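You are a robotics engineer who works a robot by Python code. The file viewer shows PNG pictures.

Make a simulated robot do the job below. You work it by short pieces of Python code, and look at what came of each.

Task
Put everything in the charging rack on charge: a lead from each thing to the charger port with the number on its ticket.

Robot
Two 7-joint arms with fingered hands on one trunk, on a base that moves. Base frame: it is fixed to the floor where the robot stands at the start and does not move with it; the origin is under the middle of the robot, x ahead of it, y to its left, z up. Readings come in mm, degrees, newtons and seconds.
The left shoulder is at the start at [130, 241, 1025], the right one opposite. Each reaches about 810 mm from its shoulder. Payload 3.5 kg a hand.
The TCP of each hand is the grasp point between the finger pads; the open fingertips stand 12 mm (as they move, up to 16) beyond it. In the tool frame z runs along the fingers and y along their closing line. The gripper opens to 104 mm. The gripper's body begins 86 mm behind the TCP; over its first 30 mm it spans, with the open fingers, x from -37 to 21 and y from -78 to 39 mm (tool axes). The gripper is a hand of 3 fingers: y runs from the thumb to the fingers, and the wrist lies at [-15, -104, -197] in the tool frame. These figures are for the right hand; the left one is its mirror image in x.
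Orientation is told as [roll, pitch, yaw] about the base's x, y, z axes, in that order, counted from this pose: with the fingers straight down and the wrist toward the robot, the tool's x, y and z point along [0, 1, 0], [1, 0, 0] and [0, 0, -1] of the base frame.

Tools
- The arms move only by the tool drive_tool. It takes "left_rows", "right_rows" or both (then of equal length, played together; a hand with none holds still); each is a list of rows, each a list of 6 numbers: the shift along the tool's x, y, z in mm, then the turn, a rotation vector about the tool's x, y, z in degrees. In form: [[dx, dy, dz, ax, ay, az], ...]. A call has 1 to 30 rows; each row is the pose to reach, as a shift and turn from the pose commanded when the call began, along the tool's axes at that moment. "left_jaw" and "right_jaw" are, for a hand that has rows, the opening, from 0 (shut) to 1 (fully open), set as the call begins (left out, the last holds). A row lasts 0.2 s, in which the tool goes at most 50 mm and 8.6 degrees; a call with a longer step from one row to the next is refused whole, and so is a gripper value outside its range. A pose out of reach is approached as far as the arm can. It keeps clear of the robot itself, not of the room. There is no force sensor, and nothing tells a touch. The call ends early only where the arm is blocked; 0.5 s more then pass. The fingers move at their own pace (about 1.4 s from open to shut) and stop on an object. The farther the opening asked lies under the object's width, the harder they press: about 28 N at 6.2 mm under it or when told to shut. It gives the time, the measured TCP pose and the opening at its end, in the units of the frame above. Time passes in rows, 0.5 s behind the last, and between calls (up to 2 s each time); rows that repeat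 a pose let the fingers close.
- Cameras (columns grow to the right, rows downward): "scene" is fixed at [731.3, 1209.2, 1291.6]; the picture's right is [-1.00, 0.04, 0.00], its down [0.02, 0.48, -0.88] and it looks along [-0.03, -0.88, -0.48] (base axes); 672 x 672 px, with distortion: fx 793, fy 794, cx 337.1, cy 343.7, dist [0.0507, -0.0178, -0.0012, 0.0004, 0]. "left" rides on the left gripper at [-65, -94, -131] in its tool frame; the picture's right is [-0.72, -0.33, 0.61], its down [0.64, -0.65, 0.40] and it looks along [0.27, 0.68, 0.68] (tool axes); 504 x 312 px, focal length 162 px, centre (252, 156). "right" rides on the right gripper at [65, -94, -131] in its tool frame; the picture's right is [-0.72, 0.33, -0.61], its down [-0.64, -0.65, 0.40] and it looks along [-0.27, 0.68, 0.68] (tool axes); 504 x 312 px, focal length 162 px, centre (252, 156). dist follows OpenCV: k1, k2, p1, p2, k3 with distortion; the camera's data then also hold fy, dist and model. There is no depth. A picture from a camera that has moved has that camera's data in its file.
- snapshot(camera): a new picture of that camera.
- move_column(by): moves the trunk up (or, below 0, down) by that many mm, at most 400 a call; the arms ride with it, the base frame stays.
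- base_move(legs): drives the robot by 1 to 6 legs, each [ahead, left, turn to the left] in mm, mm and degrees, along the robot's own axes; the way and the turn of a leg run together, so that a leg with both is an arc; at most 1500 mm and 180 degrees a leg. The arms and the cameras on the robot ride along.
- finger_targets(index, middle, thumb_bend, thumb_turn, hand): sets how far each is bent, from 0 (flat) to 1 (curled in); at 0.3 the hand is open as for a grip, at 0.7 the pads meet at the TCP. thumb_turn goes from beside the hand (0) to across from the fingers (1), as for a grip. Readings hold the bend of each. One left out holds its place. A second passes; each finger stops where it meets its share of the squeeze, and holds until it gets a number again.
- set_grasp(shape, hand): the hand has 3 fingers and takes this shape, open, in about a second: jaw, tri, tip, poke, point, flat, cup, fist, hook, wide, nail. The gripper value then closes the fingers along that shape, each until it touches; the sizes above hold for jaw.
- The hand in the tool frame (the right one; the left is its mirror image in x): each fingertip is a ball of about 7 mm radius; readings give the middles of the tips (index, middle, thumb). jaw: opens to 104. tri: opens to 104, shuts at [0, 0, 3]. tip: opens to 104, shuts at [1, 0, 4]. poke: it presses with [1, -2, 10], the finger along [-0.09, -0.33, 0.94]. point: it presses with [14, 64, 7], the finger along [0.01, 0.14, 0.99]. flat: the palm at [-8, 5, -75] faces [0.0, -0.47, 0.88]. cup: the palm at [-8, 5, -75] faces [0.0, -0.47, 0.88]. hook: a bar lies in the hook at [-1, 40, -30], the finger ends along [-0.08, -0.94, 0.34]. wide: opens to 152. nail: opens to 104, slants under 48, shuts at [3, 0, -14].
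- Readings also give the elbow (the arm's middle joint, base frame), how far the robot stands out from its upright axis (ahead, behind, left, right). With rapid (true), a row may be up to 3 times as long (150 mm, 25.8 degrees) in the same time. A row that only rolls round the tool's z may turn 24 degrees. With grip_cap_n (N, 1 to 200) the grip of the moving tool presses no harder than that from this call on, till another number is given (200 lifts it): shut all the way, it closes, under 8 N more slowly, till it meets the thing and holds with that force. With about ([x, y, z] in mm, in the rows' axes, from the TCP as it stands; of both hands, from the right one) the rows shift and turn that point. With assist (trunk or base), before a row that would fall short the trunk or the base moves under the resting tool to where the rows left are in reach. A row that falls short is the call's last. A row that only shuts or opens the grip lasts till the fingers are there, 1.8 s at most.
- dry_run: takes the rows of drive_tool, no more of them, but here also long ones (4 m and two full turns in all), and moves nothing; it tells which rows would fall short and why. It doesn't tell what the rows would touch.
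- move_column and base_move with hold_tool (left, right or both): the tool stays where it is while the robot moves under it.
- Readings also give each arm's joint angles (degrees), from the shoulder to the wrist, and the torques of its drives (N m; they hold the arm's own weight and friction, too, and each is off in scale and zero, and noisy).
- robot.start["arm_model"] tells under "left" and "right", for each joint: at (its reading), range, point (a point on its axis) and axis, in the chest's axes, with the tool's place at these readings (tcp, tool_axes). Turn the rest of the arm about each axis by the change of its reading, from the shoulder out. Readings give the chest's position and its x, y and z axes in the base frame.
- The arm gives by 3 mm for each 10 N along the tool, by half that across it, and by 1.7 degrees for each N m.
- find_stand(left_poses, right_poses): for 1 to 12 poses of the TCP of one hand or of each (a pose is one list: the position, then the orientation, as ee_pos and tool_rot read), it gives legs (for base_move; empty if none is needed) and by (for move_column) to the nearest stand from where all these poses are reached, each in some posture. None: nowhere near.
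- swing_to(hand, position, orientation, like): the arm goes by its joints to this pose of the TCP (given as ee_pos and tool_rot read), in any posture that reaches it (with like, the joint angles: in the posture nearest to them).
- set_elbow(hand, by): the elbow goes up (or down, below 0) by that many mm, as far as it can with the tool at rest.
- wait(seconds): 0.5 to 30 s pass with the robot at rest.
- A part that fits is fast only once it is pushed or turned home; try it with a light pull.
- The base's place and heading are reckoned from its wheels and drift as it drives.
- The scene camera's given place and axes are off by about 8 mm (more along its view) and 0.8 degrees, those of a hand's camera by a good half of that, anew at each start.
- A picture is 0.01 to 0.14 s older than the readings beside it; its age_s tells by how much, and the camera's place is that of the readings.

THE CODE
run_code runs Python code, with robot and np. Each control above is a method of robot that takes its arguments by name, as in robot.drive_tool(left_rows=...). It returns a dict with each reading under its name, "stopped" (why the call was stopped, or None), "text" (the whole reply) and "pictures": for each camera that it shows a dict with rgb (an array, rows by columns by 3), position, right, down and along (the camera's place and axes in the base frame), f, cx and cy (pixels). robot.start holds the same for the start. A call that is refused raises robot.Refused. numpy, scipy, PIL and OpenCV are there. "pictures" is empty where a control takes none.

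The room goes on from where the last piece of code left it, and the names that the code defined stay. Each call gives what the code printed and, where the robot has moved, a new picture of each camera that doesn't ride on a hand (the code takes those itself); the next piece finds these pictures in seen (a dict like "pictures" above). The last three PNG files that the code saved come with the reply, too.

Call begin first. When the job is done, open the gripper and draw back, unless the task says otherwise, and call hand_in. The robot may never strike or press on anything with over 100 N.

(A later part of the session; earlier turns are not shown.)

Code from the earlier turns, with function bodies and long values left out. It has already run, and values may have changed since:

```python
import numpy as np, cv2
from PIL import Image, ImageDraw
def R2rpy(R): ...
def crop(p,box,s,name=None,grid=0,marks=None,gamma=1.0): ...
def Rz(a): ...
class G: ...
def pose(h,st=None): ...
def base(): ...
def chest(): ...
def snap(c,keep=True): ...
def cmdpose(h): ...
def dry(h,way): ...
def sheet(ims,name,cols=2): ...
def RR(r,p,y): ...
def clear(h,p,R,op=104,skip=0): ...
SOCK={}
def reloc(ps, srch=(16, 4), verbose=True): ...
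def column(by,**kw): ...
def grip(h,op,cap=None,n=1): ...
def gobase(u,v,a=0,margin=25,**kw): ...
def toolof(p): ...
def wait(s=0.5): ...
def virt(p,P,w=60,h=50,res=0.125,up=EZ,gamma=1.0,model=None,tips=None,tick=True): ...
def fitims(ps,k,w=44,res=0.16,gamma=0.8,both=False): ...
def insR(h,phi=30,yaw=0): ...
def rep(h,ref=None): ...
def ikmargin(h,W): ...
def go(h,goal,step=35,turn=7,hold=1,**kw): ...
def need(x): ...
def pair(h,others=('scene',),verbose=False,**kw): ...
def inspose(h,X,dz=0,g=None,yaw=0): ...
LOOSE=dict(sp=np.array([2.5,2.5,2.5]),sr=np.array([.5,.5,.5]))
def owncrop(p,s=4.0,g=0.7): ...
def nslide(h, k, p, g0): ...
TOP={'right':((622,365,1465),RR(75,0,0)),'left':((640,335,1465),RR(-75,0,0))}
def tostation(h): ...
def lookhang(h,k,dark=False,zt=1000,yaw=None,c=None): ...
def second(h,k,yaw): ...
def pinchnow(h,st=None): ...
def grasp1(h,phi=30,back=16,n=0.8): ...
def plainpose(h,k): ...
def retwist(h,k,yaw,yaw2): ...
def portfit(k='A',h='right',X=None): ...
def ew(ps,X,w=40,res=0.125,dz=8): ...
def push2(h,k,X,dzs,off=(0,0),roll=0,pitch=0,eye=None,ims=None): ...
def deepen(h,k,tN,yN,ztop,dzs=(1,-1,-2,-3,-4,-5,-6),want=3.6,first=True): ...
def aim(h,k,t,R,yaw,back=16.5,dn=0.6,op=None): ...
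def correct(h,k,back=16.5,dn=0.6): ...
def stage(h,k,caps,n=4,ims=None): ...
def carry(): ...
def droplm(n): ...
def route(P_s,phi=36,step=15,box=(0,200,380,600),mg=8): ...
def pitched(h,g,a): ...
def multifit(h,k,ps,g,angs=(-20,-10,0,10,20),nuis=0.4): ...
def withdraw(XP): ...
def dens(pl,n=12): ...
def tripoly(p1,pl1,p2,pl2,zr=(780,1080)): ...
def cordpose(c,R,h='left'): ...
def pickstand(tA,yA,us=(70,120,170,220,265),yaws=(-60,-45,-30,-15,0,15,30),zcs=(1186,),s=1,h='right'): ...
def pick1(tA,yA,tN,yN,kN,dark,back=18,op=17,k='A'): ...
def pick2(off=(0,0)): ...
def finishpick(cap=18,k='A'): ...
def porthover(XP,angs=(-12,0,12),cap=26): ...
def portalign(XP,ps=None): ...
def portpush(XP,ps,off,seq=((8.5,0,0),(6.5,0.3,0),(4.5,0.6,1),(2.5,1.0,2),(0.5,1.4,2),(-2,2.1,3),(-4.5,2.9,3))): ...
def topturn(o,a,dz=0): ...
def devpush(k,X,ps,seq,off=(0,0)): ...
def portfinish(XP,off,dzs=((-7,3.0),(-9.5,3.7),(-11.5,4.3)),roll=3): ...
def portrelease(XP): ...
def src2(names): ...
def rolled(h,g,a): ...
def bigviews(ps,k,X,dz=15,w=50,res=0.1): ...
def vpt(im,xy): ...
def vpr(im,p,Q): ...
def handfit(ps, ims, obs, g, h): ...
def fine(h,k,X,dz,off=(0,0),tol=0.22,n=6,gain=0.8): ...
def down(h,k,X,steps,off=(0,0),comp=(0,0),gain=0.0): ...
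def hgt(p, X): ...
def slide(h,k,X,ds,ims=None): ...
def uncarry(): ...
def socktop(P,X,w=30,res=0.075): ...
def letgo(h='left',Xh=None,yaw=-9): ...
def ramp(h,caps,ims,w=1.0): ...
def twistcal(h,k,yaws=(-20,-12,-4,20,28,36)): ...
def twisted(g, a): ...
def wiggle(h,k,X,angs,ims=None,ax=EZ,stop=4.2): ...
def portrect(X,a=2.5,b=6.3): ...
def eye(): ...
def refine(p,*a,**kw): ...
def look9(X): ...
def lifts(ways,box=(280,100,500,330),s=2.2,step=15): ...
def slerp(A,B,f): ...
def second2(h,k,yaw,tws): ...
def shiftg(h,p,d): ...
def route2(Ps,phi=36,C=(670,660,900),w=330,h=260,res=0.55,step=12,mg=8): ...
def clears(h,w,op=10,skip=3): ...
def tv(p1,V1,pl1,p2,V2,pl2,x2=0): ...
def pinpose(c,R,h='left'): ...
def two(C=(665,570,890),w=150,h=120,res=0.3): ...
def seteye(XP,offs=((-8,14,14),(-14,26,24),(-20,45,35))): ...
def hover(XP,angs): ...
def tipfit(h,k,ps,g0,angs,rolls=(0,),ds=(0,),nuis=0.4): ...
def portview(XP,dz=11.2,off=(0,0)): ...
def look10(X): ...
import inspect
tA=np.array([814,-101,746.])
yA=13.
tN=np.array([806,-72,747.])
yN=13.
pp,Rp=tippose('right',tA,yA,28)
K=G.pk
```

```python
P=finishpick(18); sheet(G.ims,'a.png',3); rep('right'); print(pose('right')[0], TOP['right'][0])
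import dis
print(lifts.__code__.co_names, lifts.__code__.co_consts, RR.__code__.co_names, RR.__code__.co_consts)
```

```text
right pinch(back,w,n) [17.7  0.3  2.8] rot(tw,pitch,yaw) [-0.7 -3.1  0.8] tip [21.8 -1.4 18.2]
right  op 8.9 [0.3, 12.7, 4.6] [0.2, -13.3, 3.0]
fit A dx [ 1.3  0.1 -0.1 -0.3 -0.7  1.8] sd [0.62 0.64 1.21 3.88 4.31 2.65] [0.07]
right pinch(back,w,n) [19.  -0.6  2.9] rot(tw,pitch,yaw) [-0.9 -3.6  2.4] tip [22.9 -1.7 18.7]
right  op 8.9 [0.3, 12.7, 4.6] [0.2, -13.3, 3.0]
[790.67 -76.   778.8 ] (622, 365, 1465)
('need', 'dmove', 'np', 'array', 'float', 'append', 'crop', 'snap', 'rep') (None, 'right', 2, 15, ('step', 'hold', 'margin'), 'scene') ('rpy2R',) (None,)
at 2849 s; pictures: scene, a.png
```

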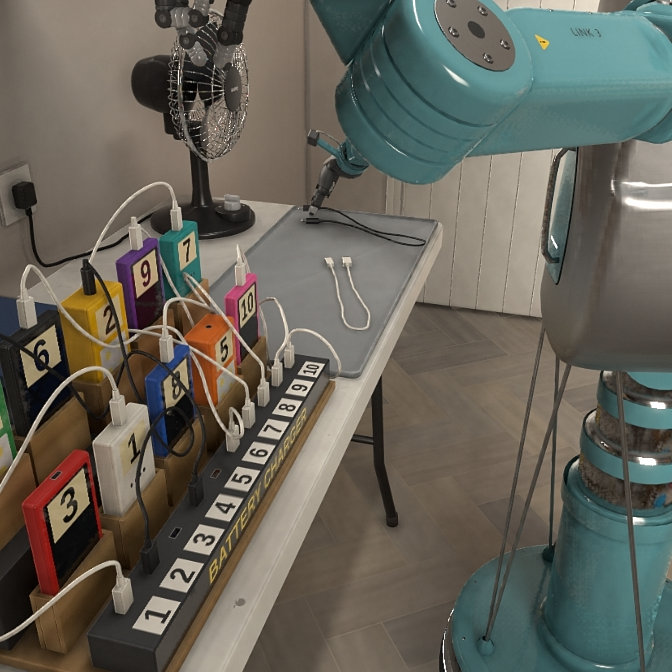

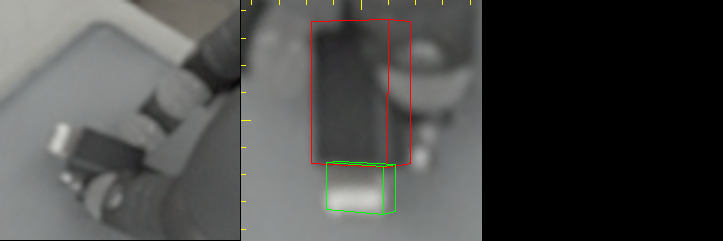

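```python
p0,R0=cmdpose('right'); R1=RR(55,0,0)
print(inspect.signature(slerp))
ways=[((750,-80,900),slerp(R0,R1,0.1)),((720,-70,1050),slerp(R0,R1,0.4)),((700,-50,1200),slerp(R0,R1,0.75)),((690,-20,1340),R1)]
ways=[(np.array(p,float),R) for p,R in ways]
print(ikmargin('right',ways),[clear('right',*w,op=10) for w in ways]); print(dry('right',ways))
```

```text
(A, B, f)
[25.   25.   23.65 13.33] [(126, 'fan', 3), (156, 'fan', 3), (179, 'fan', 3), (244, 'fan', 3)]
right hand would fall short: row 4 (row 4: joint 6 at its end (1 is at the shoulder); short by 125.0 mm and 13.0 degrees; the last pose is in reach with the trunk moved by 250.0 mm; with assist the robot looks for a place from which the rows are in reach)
at 2849 s; pictures: scene
```

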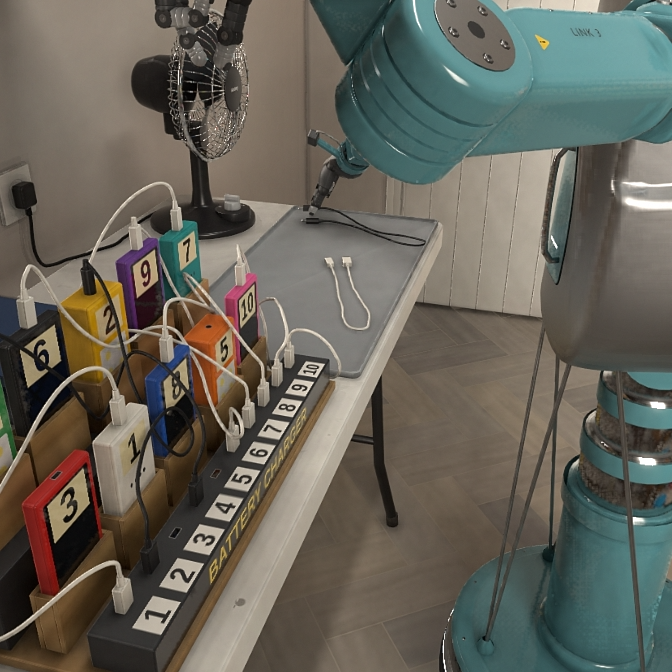

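```python
print(R2rpy(R0) if 'R2rpy' in globals() else '', TOP['right'][1].round(2))
for p in [(700,0,1340),(700,60,1340),(720,20,1340)]:
    for r in [(55,0,0),(65,0,0),(75,0,0),(65,-15,0),(65,0,15),(65,0,-15)]:
        w=ways[:2]+[((ways[1][0]+np.array(p))/2,slerp(ways[1][1],RR(*r),0.55)),(np.array(p,float),RR(*r))]
        print(p,r,ikmargin('right',w[2:]).round(),dry('right',w)[:60])
```

```text
[0. 0. 0.] [[ 0.    1.    0.  ]
 [ 0.26  0.    0.97]
 [ 0.97  0.   -0.26]]
(700, 0, 1340) (55, 0, 0) [24. 15.] right hand would fall short: row 4 (row 4: joint 3, 6 at its
(700, 0, 1340) (65, 0, 0) [25. 17.] right hand would fall short: row 4 (row 4: joint 3, 6 at its
(700, 0, 1340) (75, 0, 0) [25. 22.] right hand would fall short: row 3, 4 (row 3: joint 6 at its
(700, 0, 1340) (65, -15, 0) [25. 25.] right hand would fall short: row 4 (row 4: joint 6 at its en
(700, 0, 1340) (65, 0, 15) [25. 13.] right hand would fall short: row 3, 4 (row 3: joint 6 at its
(700, 0, 1340) (65, 0, -15) [25. 21.] right hand would fall short: row 4 (row 4: joint 3, 6 at its
(700, 60, 1340) (55, 0, 0) [24. 17.] right hand would fall short: row 4 (row 4: joint 3, 6 at its
(700, 60, 1340) (65, 0, 0) [25. 22.] right hand would fall short: row 4 (row 4: joint 3, 6 at its
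(700, 60, 1340) (75, 0, 0) [25. 25.] right hand would fall short: row 4 (row 4: joint 3, 6 at its
(700, 60, 1340) (65, -15, 0) [25. 25.] right hand would fall short: row 4 (row 4: joint 3, 5, 6 at 
(700, 60, 1340) (65, 0, 15) [25. 19.] right hand would fall short: row 4 (row 4: joint 3, 6 at its
(700, 60, 1340) (65, 0, -15) [25. 22.] every row is in reach
(720, 20, 1340) (55, 0, 0) [24. 17.] right hand would fall short: row 4 (row 4: joint 3, 6 at its
(720, 20, 1340) (65, 0, 0) [25. 20.] right hand would fall short: row 4 (row 4: joint 3, 6 at its
(720, 20, 1340) (75, 0, 0) [25. 23.] right hand would fall short: row 4 (row 4: joint 3, 6 at its
(720, 20, 1340) (65, -15, 0) [25. 25.] right hand would fall short: row 4 (row 4: joint 3, 6 at its
(720, 20, 1340) (65, 0, 15) [25. 15.] right hand would fall short: row 4 (row 4: joint 3, 6 at its
(720, 20, 1340) (65, 0, -15) [25. 23.] right hand would fall short: row 4 (row 4: joint 3, 6 at its
at 2849 s; pictures: scene
```

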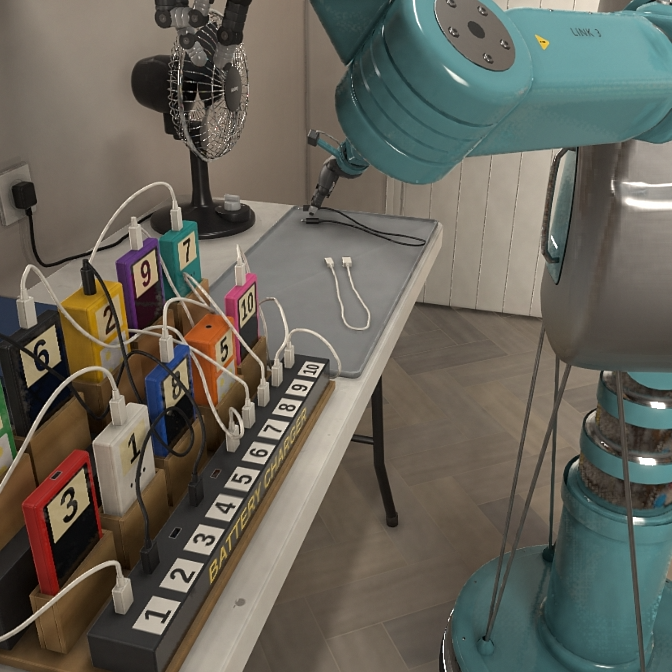

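```python
ims=lifts(ways[:2]); print(G.st['right_joint angles'] if 'right_joint angles' in G.st else [k for k in G.st]); 
if ims: sheet(ims,'a.png')
```

```text
SHORT right [33.6 25.7  5.7] [ 3.6  5.4 -0.9] []
Traceback (most recent call last):
  File "code438", line 2, in <module>
    ims=lifts(ways[:2]); print(G.st['right_joint angles'] if 'right_joint angles' in G.st else [k for k in G.st]);
  File "code345", line 5, in lifts
    need(dmove('right',(np.array(p_,float),R_),step=step,hold=2,margin=15)); ims.append(crop(snap('scene'),box,s))
    ~~~~^^^^^^^^^^^^^^^^^^^^^^^^^^^^^^^^^^^^^^^^^^^^^^^^^^^^^^^^^^^^^^^^^^^
RuntimeError: step failed
at 2852 s; pictures: scene
```

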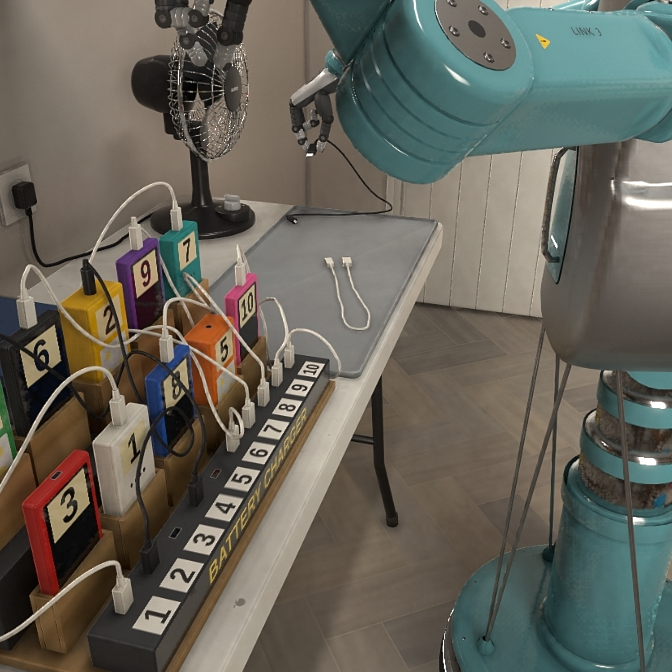

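```python
src2(['rpy2R','R2rpy','pose','cmdpose'])
import subprocess
print(subprocess.run("grep -n '^R0\\|^p0\\| R0=' lib*.py | head",shell=True,capture_output=True,text=True).stdout)
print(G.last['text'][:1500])
```

```text
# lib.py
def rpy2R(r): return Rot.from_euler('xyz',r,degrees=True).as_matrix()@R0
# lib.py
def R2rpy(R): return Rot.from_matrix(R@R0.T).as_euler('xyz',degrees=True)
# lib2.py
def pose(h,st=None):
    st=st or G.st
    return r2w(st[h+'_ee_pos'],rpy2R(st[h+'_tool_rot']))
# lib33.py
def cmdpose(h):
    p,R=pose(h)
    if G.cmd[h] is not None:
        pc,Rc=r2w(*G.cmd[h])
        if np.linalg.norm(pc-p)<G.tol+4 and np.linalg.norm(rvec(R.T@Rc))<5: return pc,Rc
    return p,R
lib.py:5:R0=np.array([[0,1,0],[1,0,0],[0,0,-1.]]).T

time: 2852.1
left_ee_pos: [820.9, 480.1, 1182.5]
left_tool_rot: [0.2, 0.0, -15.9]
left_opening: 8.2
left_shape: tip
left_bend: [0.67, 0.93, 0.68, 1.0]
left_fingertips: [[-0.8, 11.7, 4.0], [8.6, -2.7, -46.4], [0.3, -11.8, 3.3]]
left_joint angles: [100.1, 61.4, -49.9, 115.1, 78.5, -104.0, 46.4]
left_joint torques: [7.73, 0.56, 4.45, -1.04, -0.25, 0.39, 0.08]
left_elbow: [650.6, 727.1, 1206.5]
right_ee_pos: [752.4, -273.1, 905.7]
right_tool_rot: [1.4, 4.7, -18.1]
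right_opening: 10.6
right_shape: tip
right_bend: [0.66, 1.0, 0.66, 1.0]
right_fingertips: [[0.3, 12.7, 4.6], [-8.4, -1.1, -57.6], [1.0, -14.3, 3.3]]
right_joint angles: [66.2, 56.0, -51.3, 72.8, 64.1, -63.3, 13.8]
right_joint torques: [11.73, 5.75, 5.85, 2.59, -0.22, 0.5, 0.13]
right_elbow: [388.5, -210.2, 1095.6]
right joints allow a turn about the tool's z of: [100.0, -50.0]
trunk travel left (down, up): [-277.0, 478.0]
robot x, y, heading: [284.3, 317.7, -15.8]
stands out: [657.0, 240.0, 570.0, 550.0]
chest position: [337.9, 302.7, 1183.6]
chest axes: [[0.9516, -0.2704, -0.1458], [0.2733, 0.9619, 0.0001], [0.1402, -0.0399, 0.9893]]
at 2852 s; pictures: none, as the robot has not moved
```

```python
R0=np.array([[0,1,0],[1,0,0],[0,0,-1.]]).T
G.cmd={'left':None,'right':None}
pc_,Rc_=cmdpose('right'); print(pc_.round(), R2rpy(Rc_).round(), clear('right',pc_,Rc_,op=10)); R1_=RR(55,0,0)
ways=[((730,-60,1050),slerp(Rc_,R1_,0.35)),((705,-40,1200),slerp(Rc_,R1_,0.72)),((690,0,1340),R1_)]
ways=[(np.array(p,float),R) for p,R in ways]
print(ikmargin('right',ways),[clear('right',*w,op=10) for w in ways]); print(dry('right',ways))
P=snap('right'); sheet([owncrop(P,3,0.6)]+fitims([P],'A',gamma=0.6,res=0.183),'a.png'); nslide('right','A',P,G.g['right'])
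```

```text
[784. -54. 906.] [ 1.  5. -2.] (33, 'fan', 6)
[25. 25. 25.] [(88, 'fan', 6), (141, 'fan', 6), (235, 'fan', 4)]
every row is in reach
right pinch(back,w,n) [19.2 -0.4  1.3] rot(tw,pitch,yaw) [-0.8 -4.3  1.6] tip [24.  -1.6 17.1]
at 2853 s; pictures: scene, a.png
```

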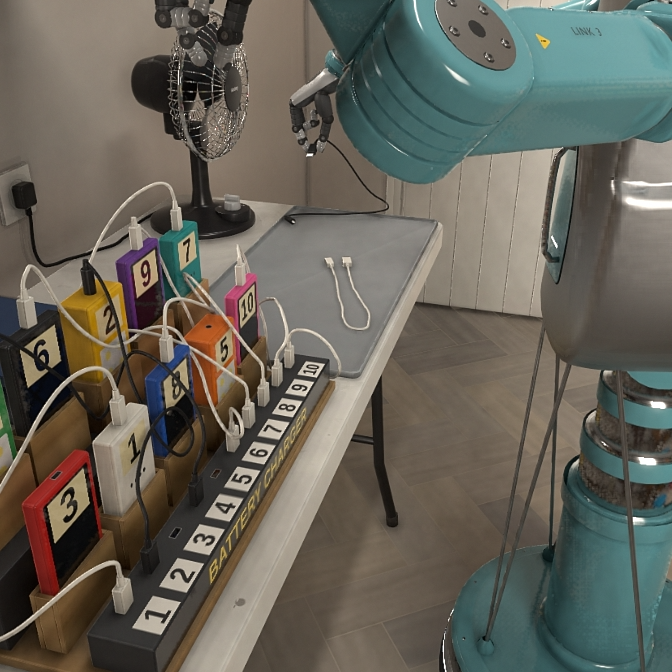

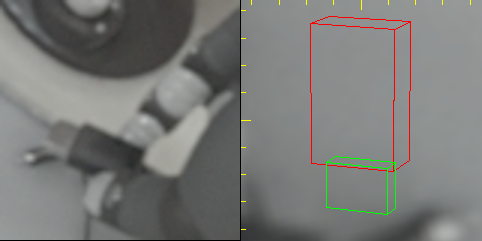

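```python
ims=lifts(ways,box=(250,0,500,330)); 
sheet(ims,'a.png',3) if ims else None
```

```text
right  op 10.6 [0.3, 12.7, 4.6] [1.0, -14.3, 3.3]
at 2863 s; pictures: scene, a.png
```

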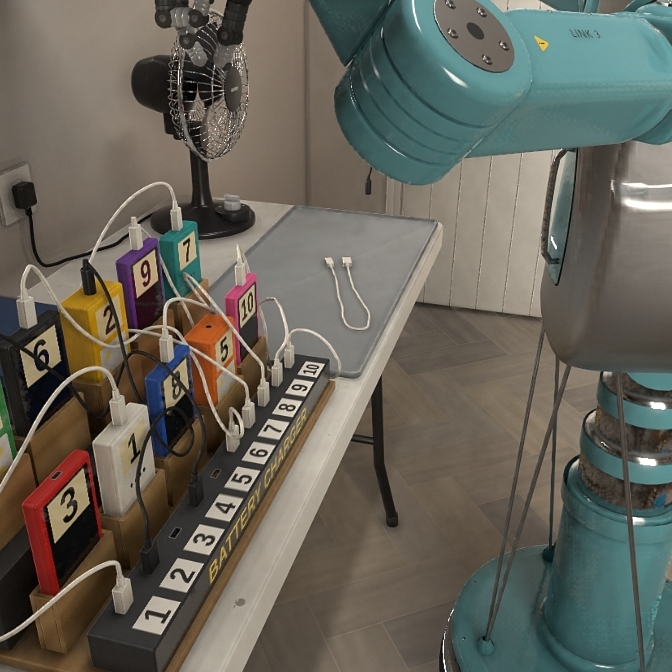

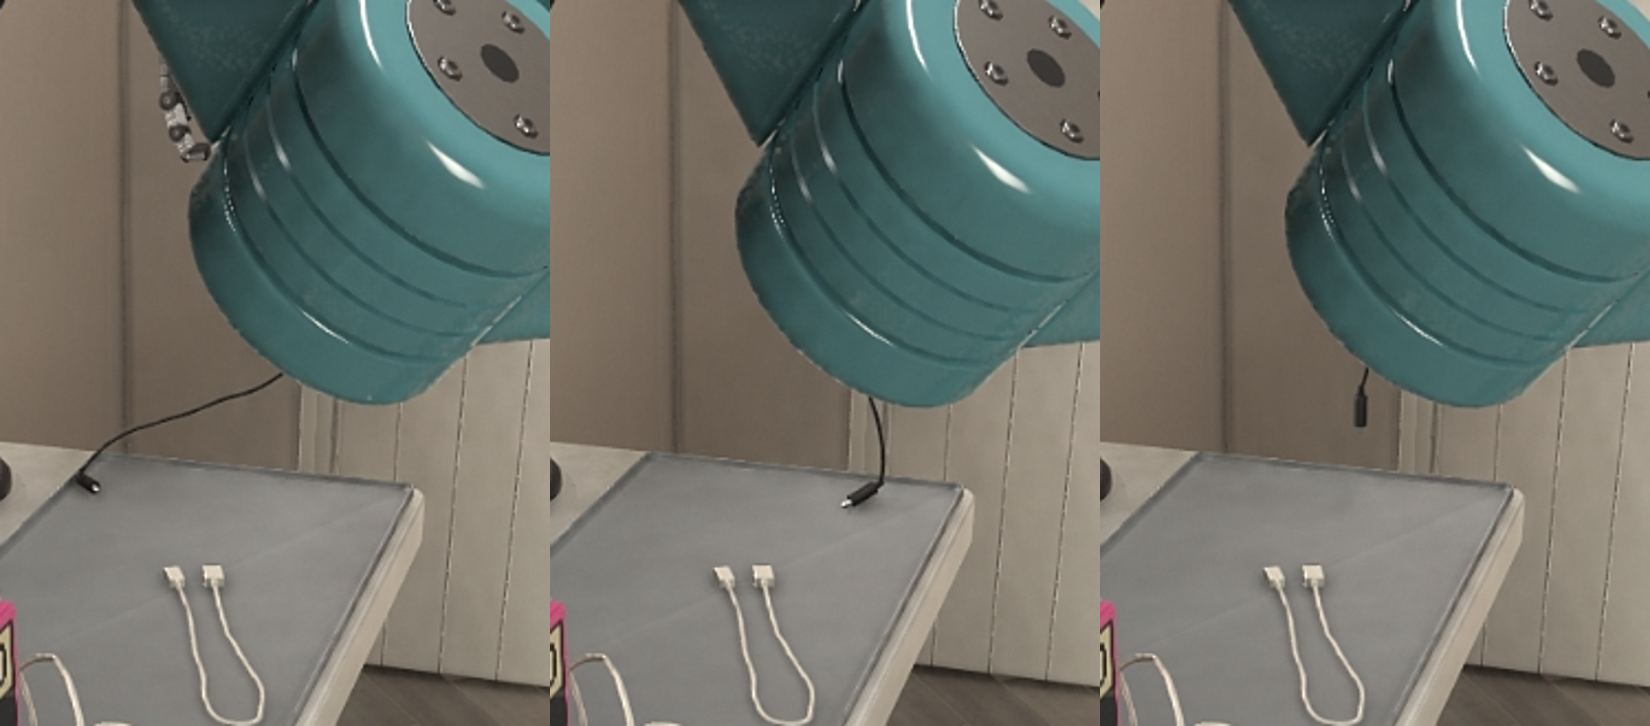

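```python
need(go('right',((660,300,1400),RR(65,0,0)),step=22))
tostation('right')
need(go('right',((622,365,1490),TOP['right'][1]),step=20)); wait(3)
print(reloc([snap('left'),snap('right')]), base(), chest()[0]); rep('right')
```

```text
left dx [-1.58 -1.11  0.19 -0.01 -0.01  0.04] lm 9/9 med 0.07
right dx [ 0.47 -2.09 -0.05 -0.02  0.    0.43] lm 2/2 med 0.08
True [ 50.58 400.78   0.35] [  89.77  399.4  1230.1 ]
right  op 10.2 [0.3, 12.2, 4.1] [1.0, -12.5, 3.0]
at 2882 s; pictures: scene
```

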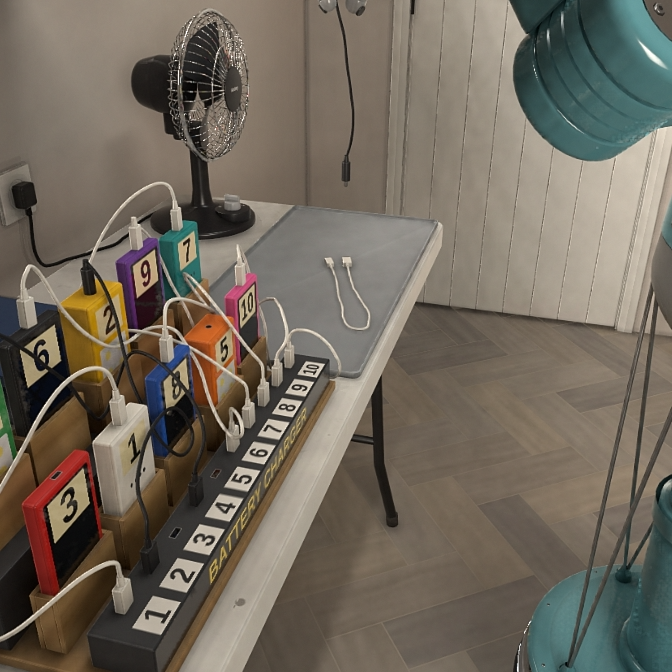

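```python
t,R,tw=lookhang('left','B',True,yaw=32); ims=G.ims; print(t.round(1),R[:,0].round(2))
t,R=second('left','B',12); sheet(ims+G.ims,'a.png',4)
```

```text
hang [621.1 302.6 969.2] [0.79]
settled after 2
left dx [-0.65 -0.04 -0.53  0.19  0.3  -0.02] lm 7/8 med 0.14
hang [606.2 343.4 999. ] [0.79 0.91]
[(2.3, 0)]
t [607.2 343.8 987.3] axis [ 0.01 -0.01 -1.  ] twist -0.1 sd [ 0.8  0.5  1.4 13.3  1.   1.4] nuis [ 0.  -0.1]
twist 0
[607.2 343.8 987.3] [ 0.01 -0.01 -1.  ]
fit B dx [-0.9 -0.9 -0.3  2.4  0.1  0.3 -0.5 -0.6 -0.1  1. ] sd [0.76 0.48 1.35 5.28 0.96 1.03] [0.043, 0.028, 0.043]
t [607.5 344.7 988.1] axis [ 0.01 -0.01 -1.  ] twist -3
at 2894 s; pictures: scene, a.png
```

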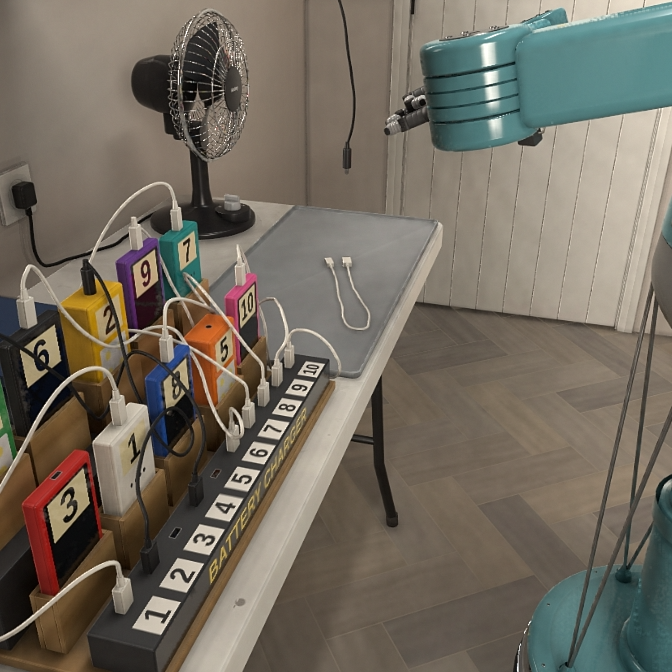

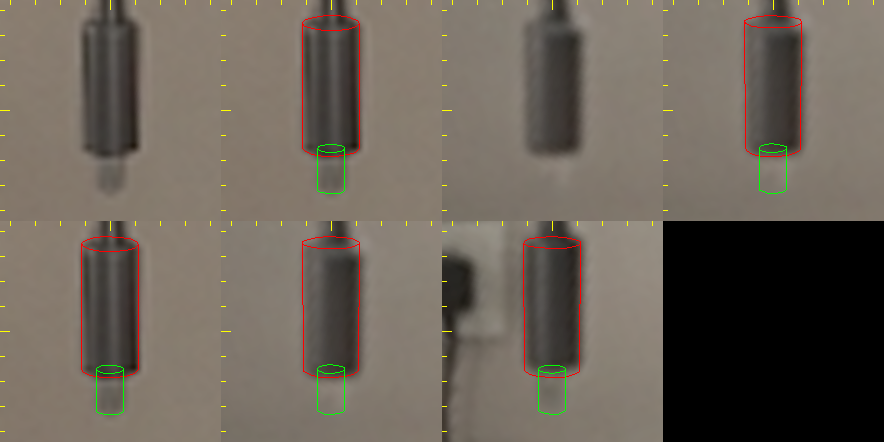

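```python
g=aim('left','B',t,R,24,back=17,dn=2.3); sheet(G.ims,'a.png',3)
```

```text
fit B dx [-0.1 -0.3  0.8  0.   0.1  0.4 -0.4 -0.5] sd [0.66 0.63 0.86 0.3  1.81 1.55] [0.093, 0.037]
left pinch(back,w,n) [16.9  0.4  1.4] rot(tw,pitch,yaw) [0.  0.1 0.4] tip [-20.9  -0.2  17.8]
at 2897 s; pictures: scene, a.png
```

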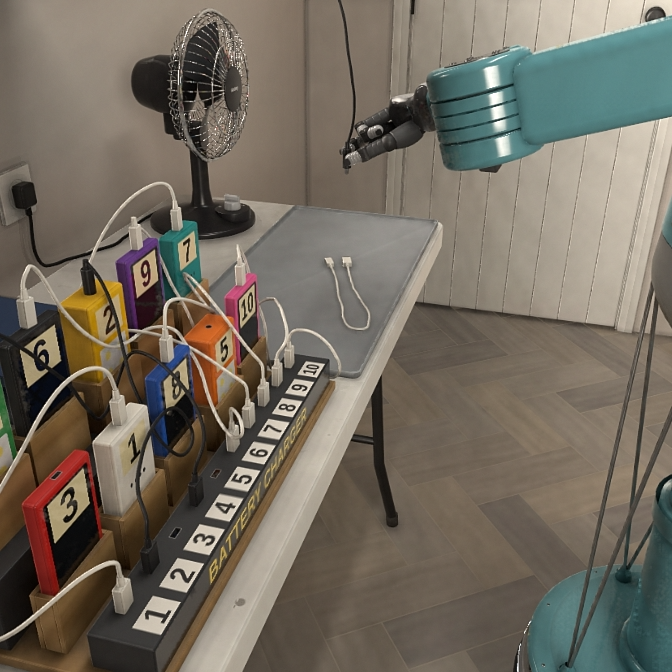

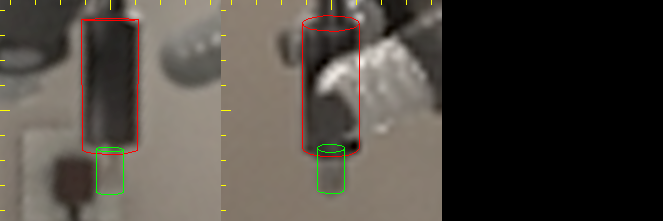

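```python
correct('left','B',back=17,dn=1.5); ims=G.ims; S=snap('scene'); P=snap('left'); ims+=[virt(S,t+[0,0,13],50,50,0.22,gamma=0.7),owncrop(P,3,0.6)]; sheet(ims,'a.png',3)
```

```text
shift [-0.2  0.3  0.1]
left  op 3.2 [0.2, 13.1, 5.4] [0.1, -10.1, 4.0]
fit B dx [-0.4 -0.1 -1.5  0.   0.3 -3.5] sd [0.82 0.67 1.8  0.3  3.77 5.66] [0.101]
left pinch(back,w,n) [16.6 -0.9  2.9] rot(tw,pitch,yaw) [ 0.   0.3 -3.5] tip [-19.9   1.2  19. ]
at 2899 s; pictures: scene, a.png
```

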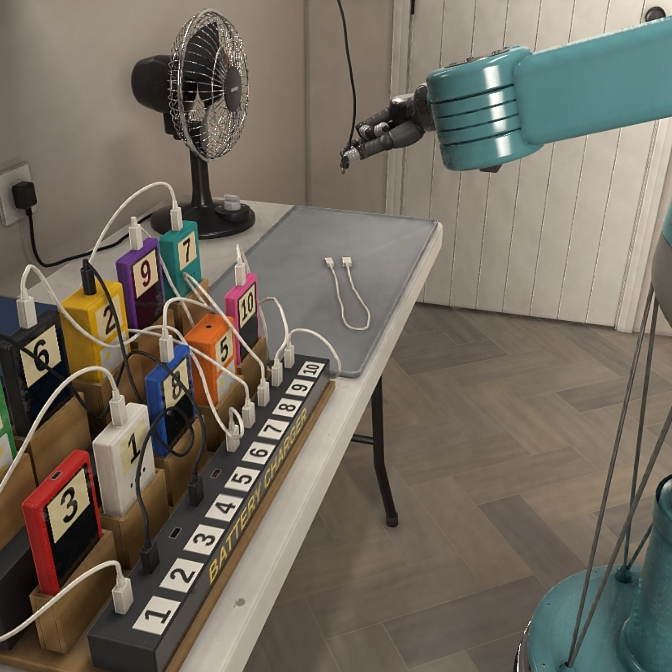

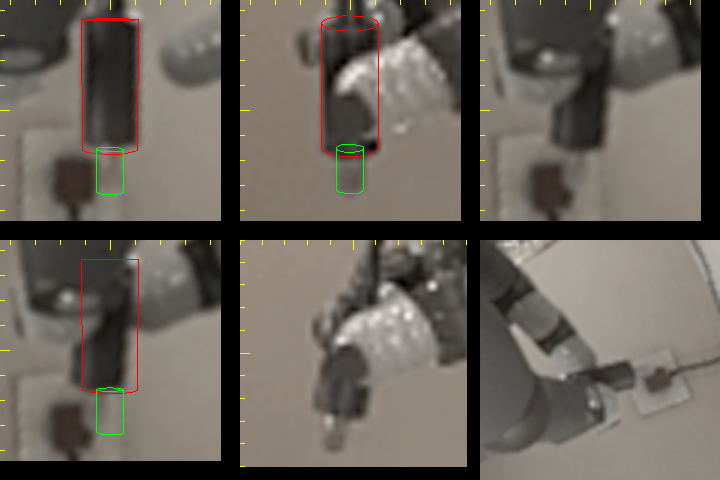

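```python
ims=[]
for c in (6,8):
    grip('left',0,cap=c,n=3); rep('left'); S=snap('scene'); P=snap('left'); ims+=[virt(S,t+[0,0,13],50,50,0.16,gamma=0.7),virt(P,t+[0,0,13],50,50,0.16,gamma=0.6)]
sheet(ims,'a.png',4)
```

```text
left  op 1.9 [-0.9, 12.3, 5.4] [-0.1, -8.4, 4.0]
left  op 0.7 [-0.9, 12.3, 5.4] [-0.1, -8.4, 4.0]
at 2900 s; pictures: scene, a.png
```

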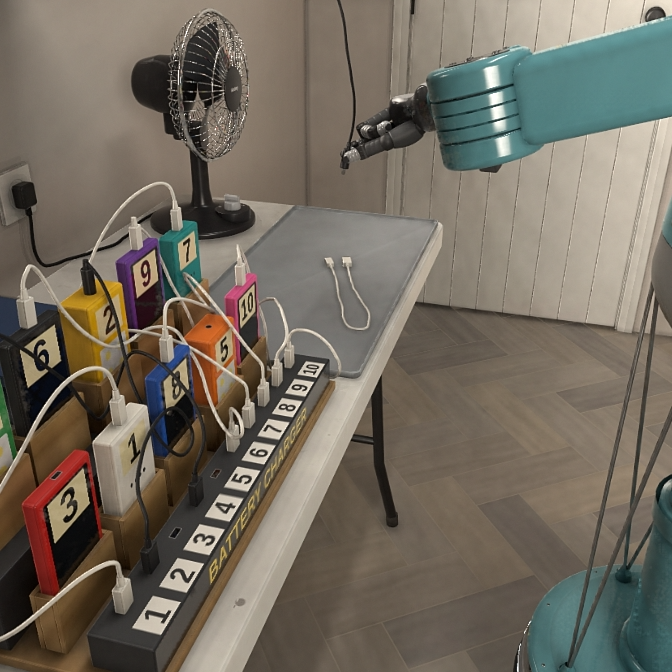

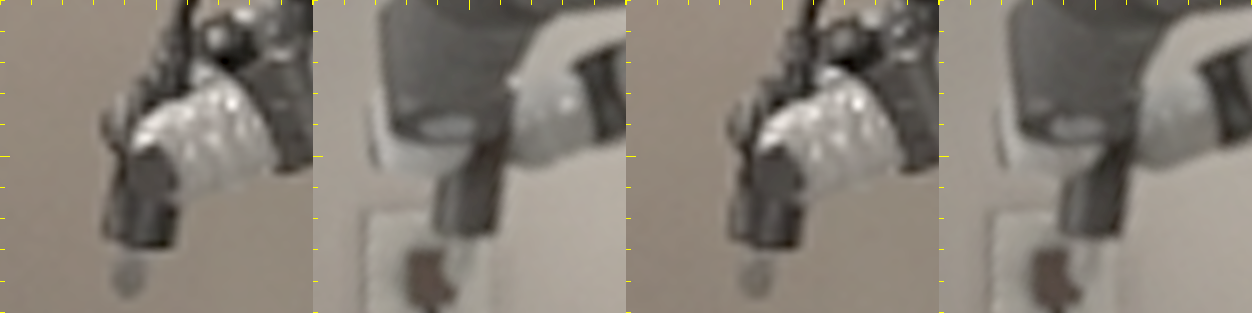

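```python
src2(['inhand','describe','pinchnow','pin','multifit','tipfit','pitched','rolled','shiftg','bigviews','handfit','fine','slide','wiggle','hgt','release','tiperr'])
```

```text
# lib22.py
# lib39.py
# lib39.py
# missing pin
# lib48.py
# missing tipfit
# lib48.py
# missing rolled
# missing shiftg
# missing bigviews
# missing handfit
# missing fine
# missing slide
# missing wiggle
# missing hgt
# lib30.py
# lib28.py
at 2900 s; pictures: none, as the robot has not moved
```

```python
ps=pair('left'); 
g=multifit('left','B',ps,rolled('left',grasp1('left',30,16.5,3.5),0),angs=(-20,-10,0,10,20)); sheet(G.ims,'a.png',4)
```

```text
[10.9, 10.6, 9.3, 9.1, 11.2]
left pinch(back,w,n) [17.1  1.7  3.3] rot(tw,pitch,yaw) [0.2 8.1 1.8] tip [-17.9   1.3  22.1]
at 2900 s; pictures: a.png
```

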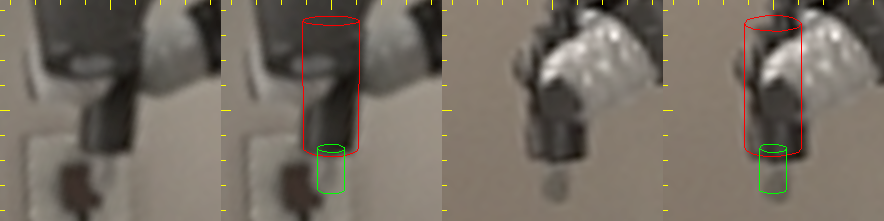

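```python
ims=[]
for c in (10,13):
    grip('left',0,cap=c,n=3); rep('left'); S=snap('scene'); P=snap('left'); ims+=[virt(S,t+[0,0,13],50,50,0.16,gamma=0.7),virt(P,t+[0,0,13],50,50,0.16,gamma=0.6)]
sheet(ims,'a.png',4)
```

```text
left  op 1.9 [-0.9, 12.3, 5.4] [-0.1, -8.4, 4.0]
left  op 1.5 [0.0, 12.2, 5.5] [-0.1, -8.4, 4.0]
at 2902 s; pictures: scene, a.png
```

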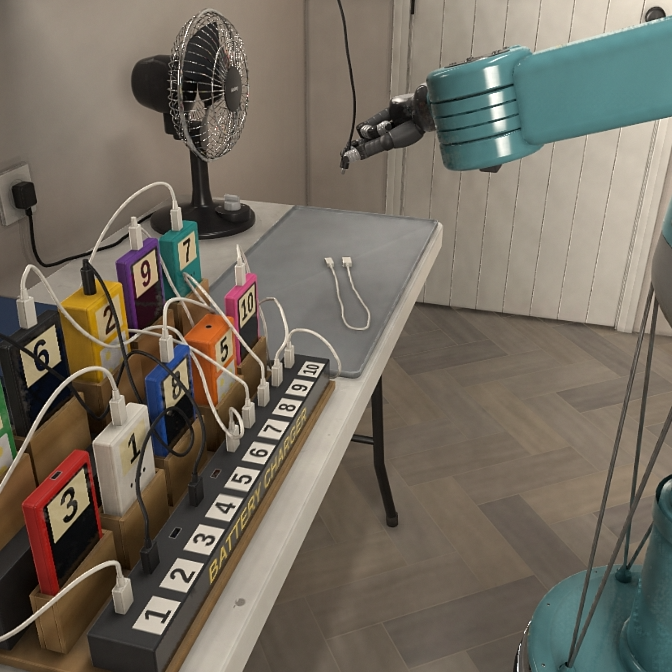

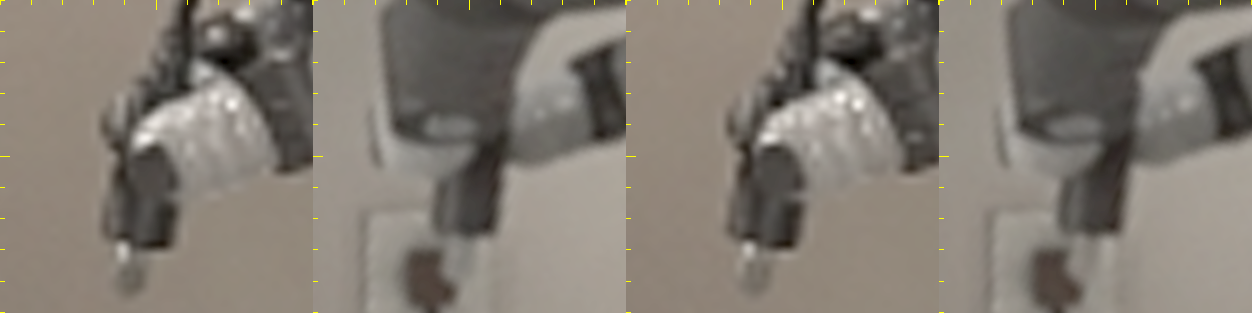

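```python
plainpose('left','B'); ps=pair('left')
g=multifit('left','B',ps,G.g['left'],angs=(-8,0,8)); sheet([i.resize((400,400),Image.BICUBIC) for i in G.ims],'a.png',4); rep('left')
```

```text
[5.6, 5.2, 5.9]
left pinch(back,w,n) [17.6  1.9  3.8] rot(tw,pitch,yaw) [ 0.1 11.6  1.3] tip [-16.8   0.9  23.8]
left  op 1.5 [0.0, 12.2, 5.5] [-0.1, -8.4, 4.0]
at 2903 s; pictures: scene, a.png
```

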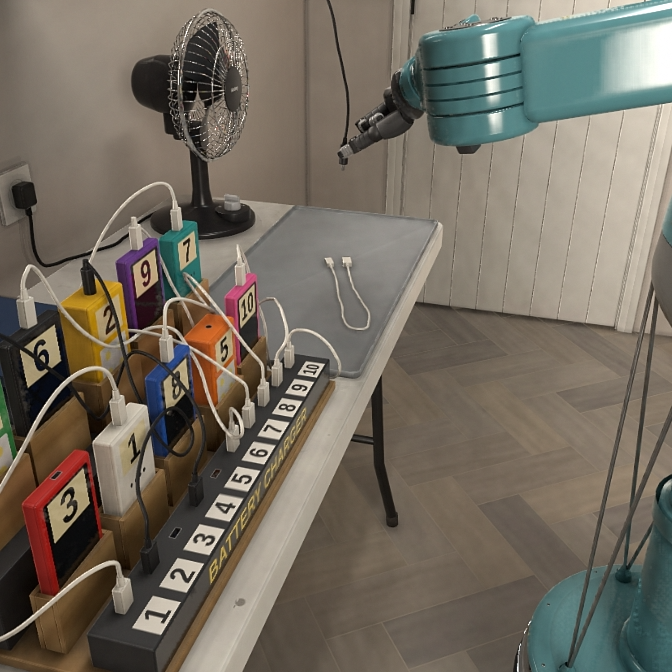

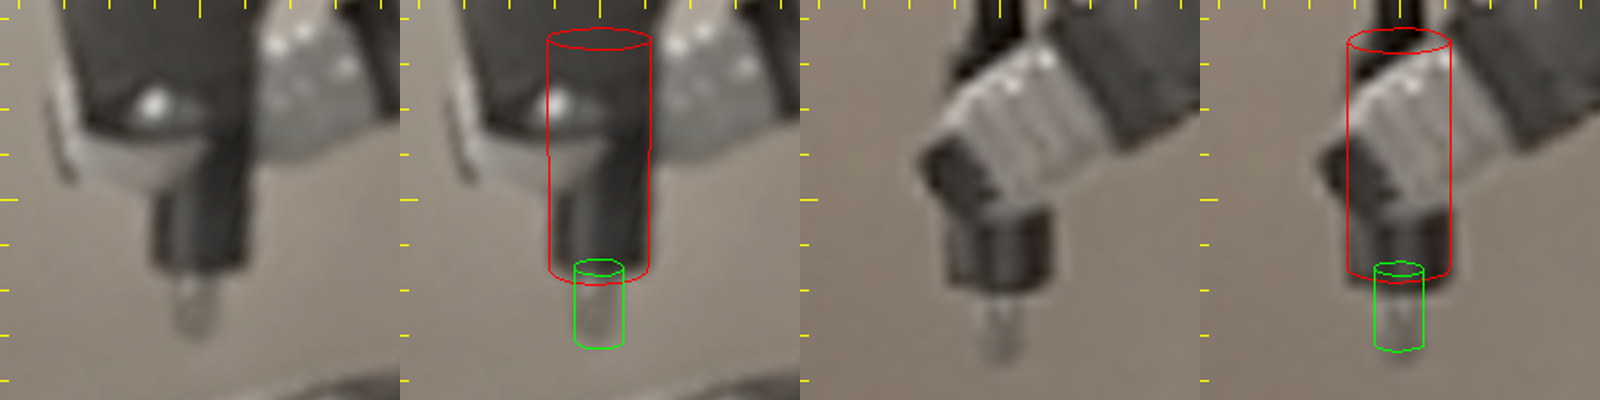

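```python
X=SOCK[5].copy()
carry()
need(gobase(50,X[1]-170,0)); column(-45,hold_tool='both')
print(reloc([snap('left'),snap('right')]), base(), chest()[0]); rep('left'); rep('right'); print(pose('left')[0].round(),pose('right')[0].round())
```

```text
left  op 2.2 [-4.6, 10.3, 4.3] [-3.9, -9.2, 3.3]
right  op 8.9 [1.3, 12.2, 4.3] [0.8, -14.1, 2.3]
left dx [-0.62 -0.01 -0.74  0.06  0.01 -0.27] lm 4/5 med 0.17
right dx [-2.47  1.05  0.39  0.1  -0.01 -0.46] lm 5/5 med 0.09
True [ 45.52 498.77  -0.63] [  96.86  498.54 1195.9 ]
left  op 2.2 [-4.6, 10.3, 4.3] [-3.9, -9.2, 3.3]
right  op 9.8 [1.3, 12.2, 4.3] [0.8, -14.1, 2.3]
[ 592.  584. 1179.] [ 588.  307. 1171.]
at 2923 s; pictures: scene
```

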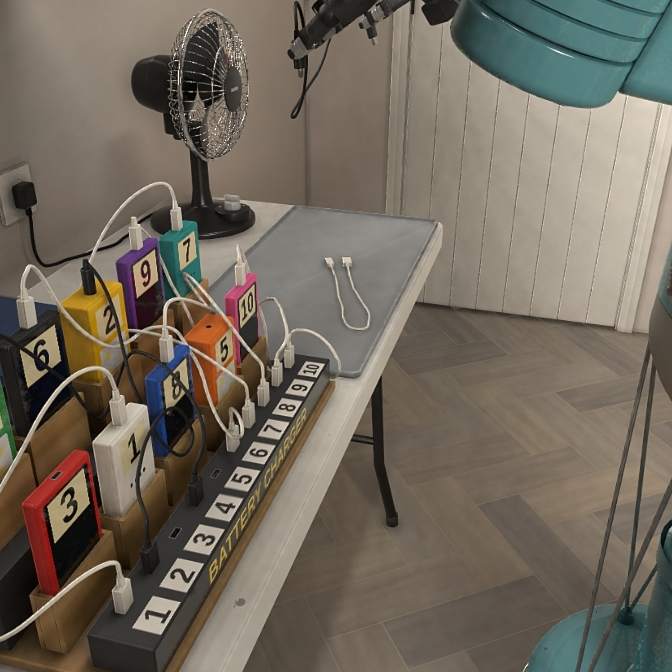

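```python
ps=pair('left',('scene','right'),**LOOSE); a,A=toolof(ps[0]); c=a+A@pinchnow('left')
sheet([virt(p,c+[0,0,-8],60,60,0.15,gamma=0.6) for p in ps],'a.png',3)
crop(ps[1],(240,0,440,150),5).save('b.png')
```

```text
at 2923 s; pictures: a.png, b.png
```

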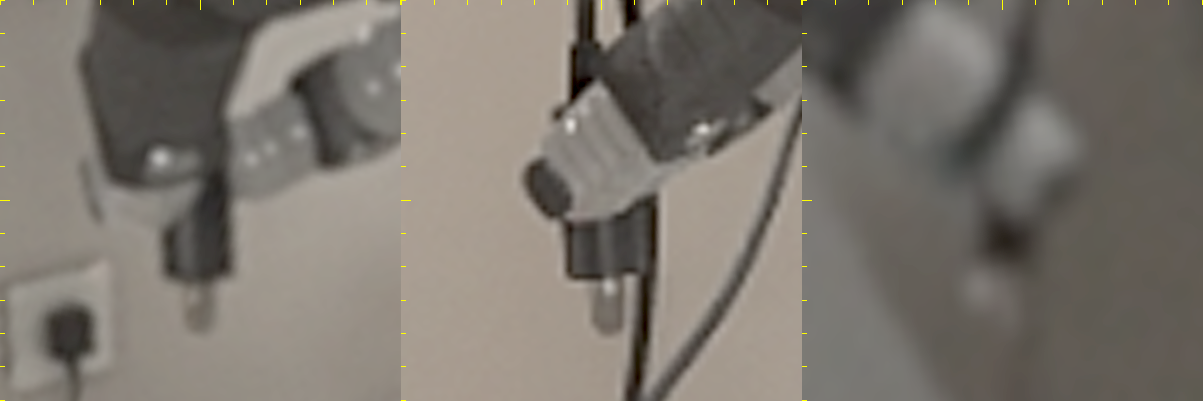

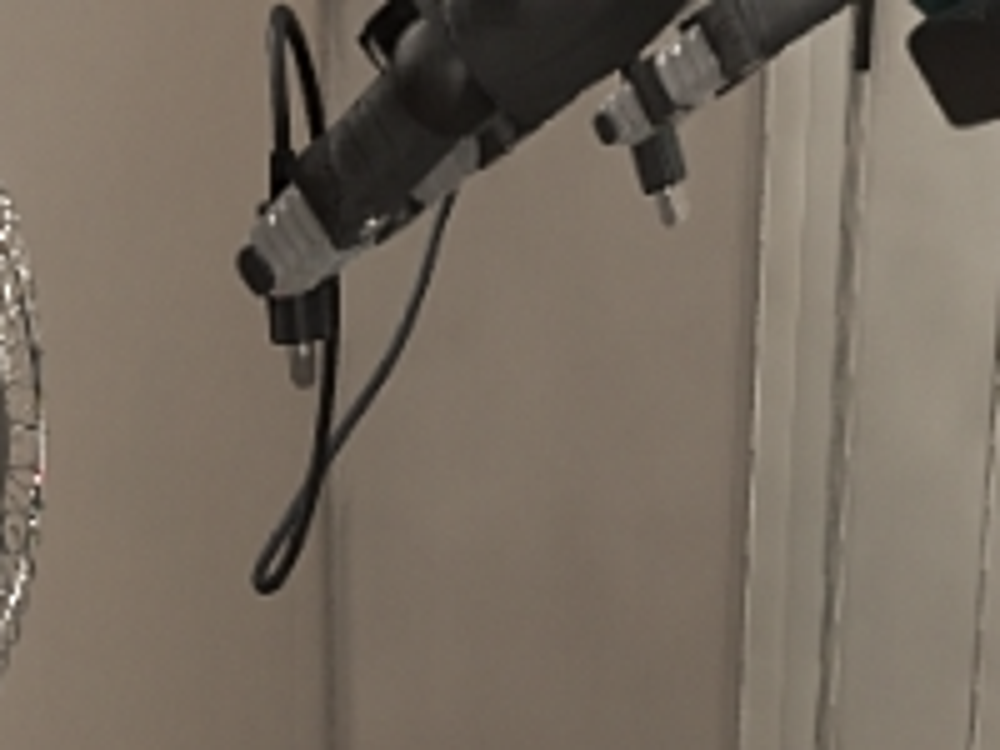

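```python
grip('left',0,cap=10,n=3); rep('left')
ps=pair('left',**LOOSE); g0=pitched('left',grasp1('left',30,16.5,3.3),5); g0=(g0[0]+[-4,0,0],g0[1])
g=multifit('left','B',ps,g0,angs=(-6,0,6)); sheet([i.resize((400,400),Image.BICUBIC) for i in G.ims],'a.png',4); print([p.get('nlm') for p in ps])
```

```text
left  op 2.4 [-0.7, 11.0, 4.2] [-4.5, -10.1, 3.7]
[5.8, 5.7, 5.8]
left pinch(back,w,n) [18.   0.5  1.9] rot(tw,pitch,yaw) [0.1 6.1 1.6] tip [-20.    1.   20.9]
[4, None]
at 2924 s; pictures: scene, a.png
```

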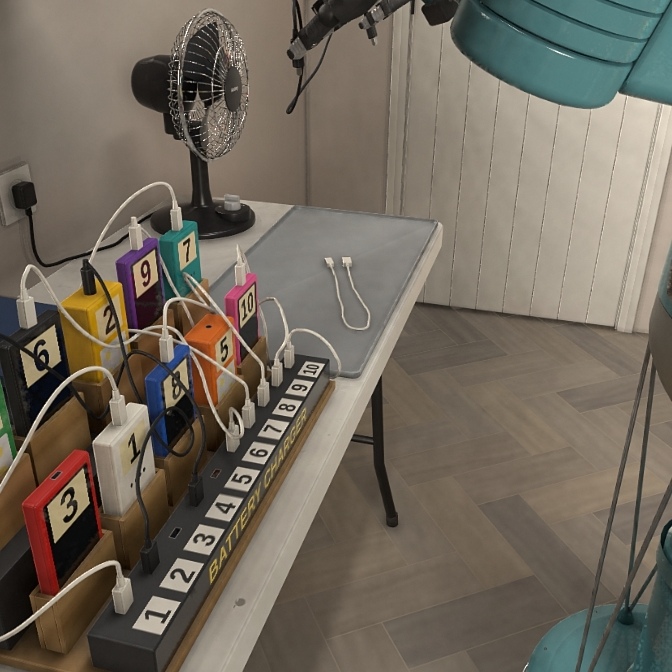

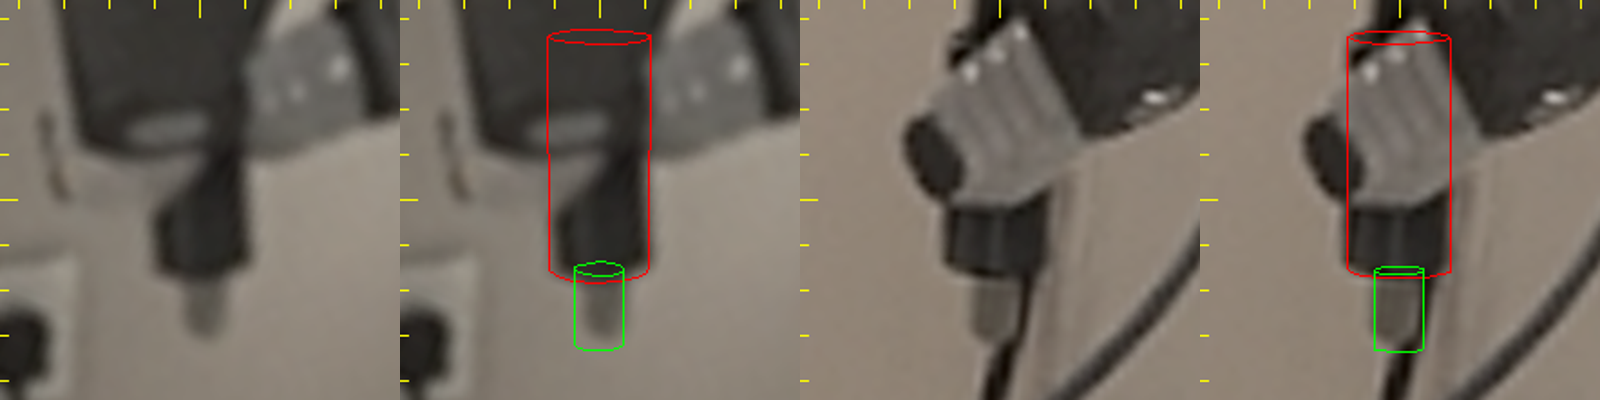

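```python
need(go('right',((590,X[1]-285,1090),insR('right',38,0)),step=20))
p_,R_=inspose('left',X+[-25,0,0],90); print(p_.round(),clear('left',p_,R_,op=5))
need(go('left',(p_,R_),step=20,margin=12)); print(G.st['left_joint angles']); rep('left')
ps=pair('left',('scene','right'),**LOOSE); print([p.get('nlm') for p in ps])
sheet([virt(p,X+[0,0,35],170,170,0.3,gamma=0.7,tips=[(X,2.8)]) for p in ps],'a.png',3)
```

```text
[ 645.  667. 1002.] (66, 'back', 2)
[93.1, 56.6, -95.1, 109.7, 59.1, -24.0, -38.4]
left  op 2.5 [-1.2, 10.2, 5.2] [-0.6, -9.9, 3.6]
[12, None, 7]
at 2930 s; pictures: scene, a.png
```

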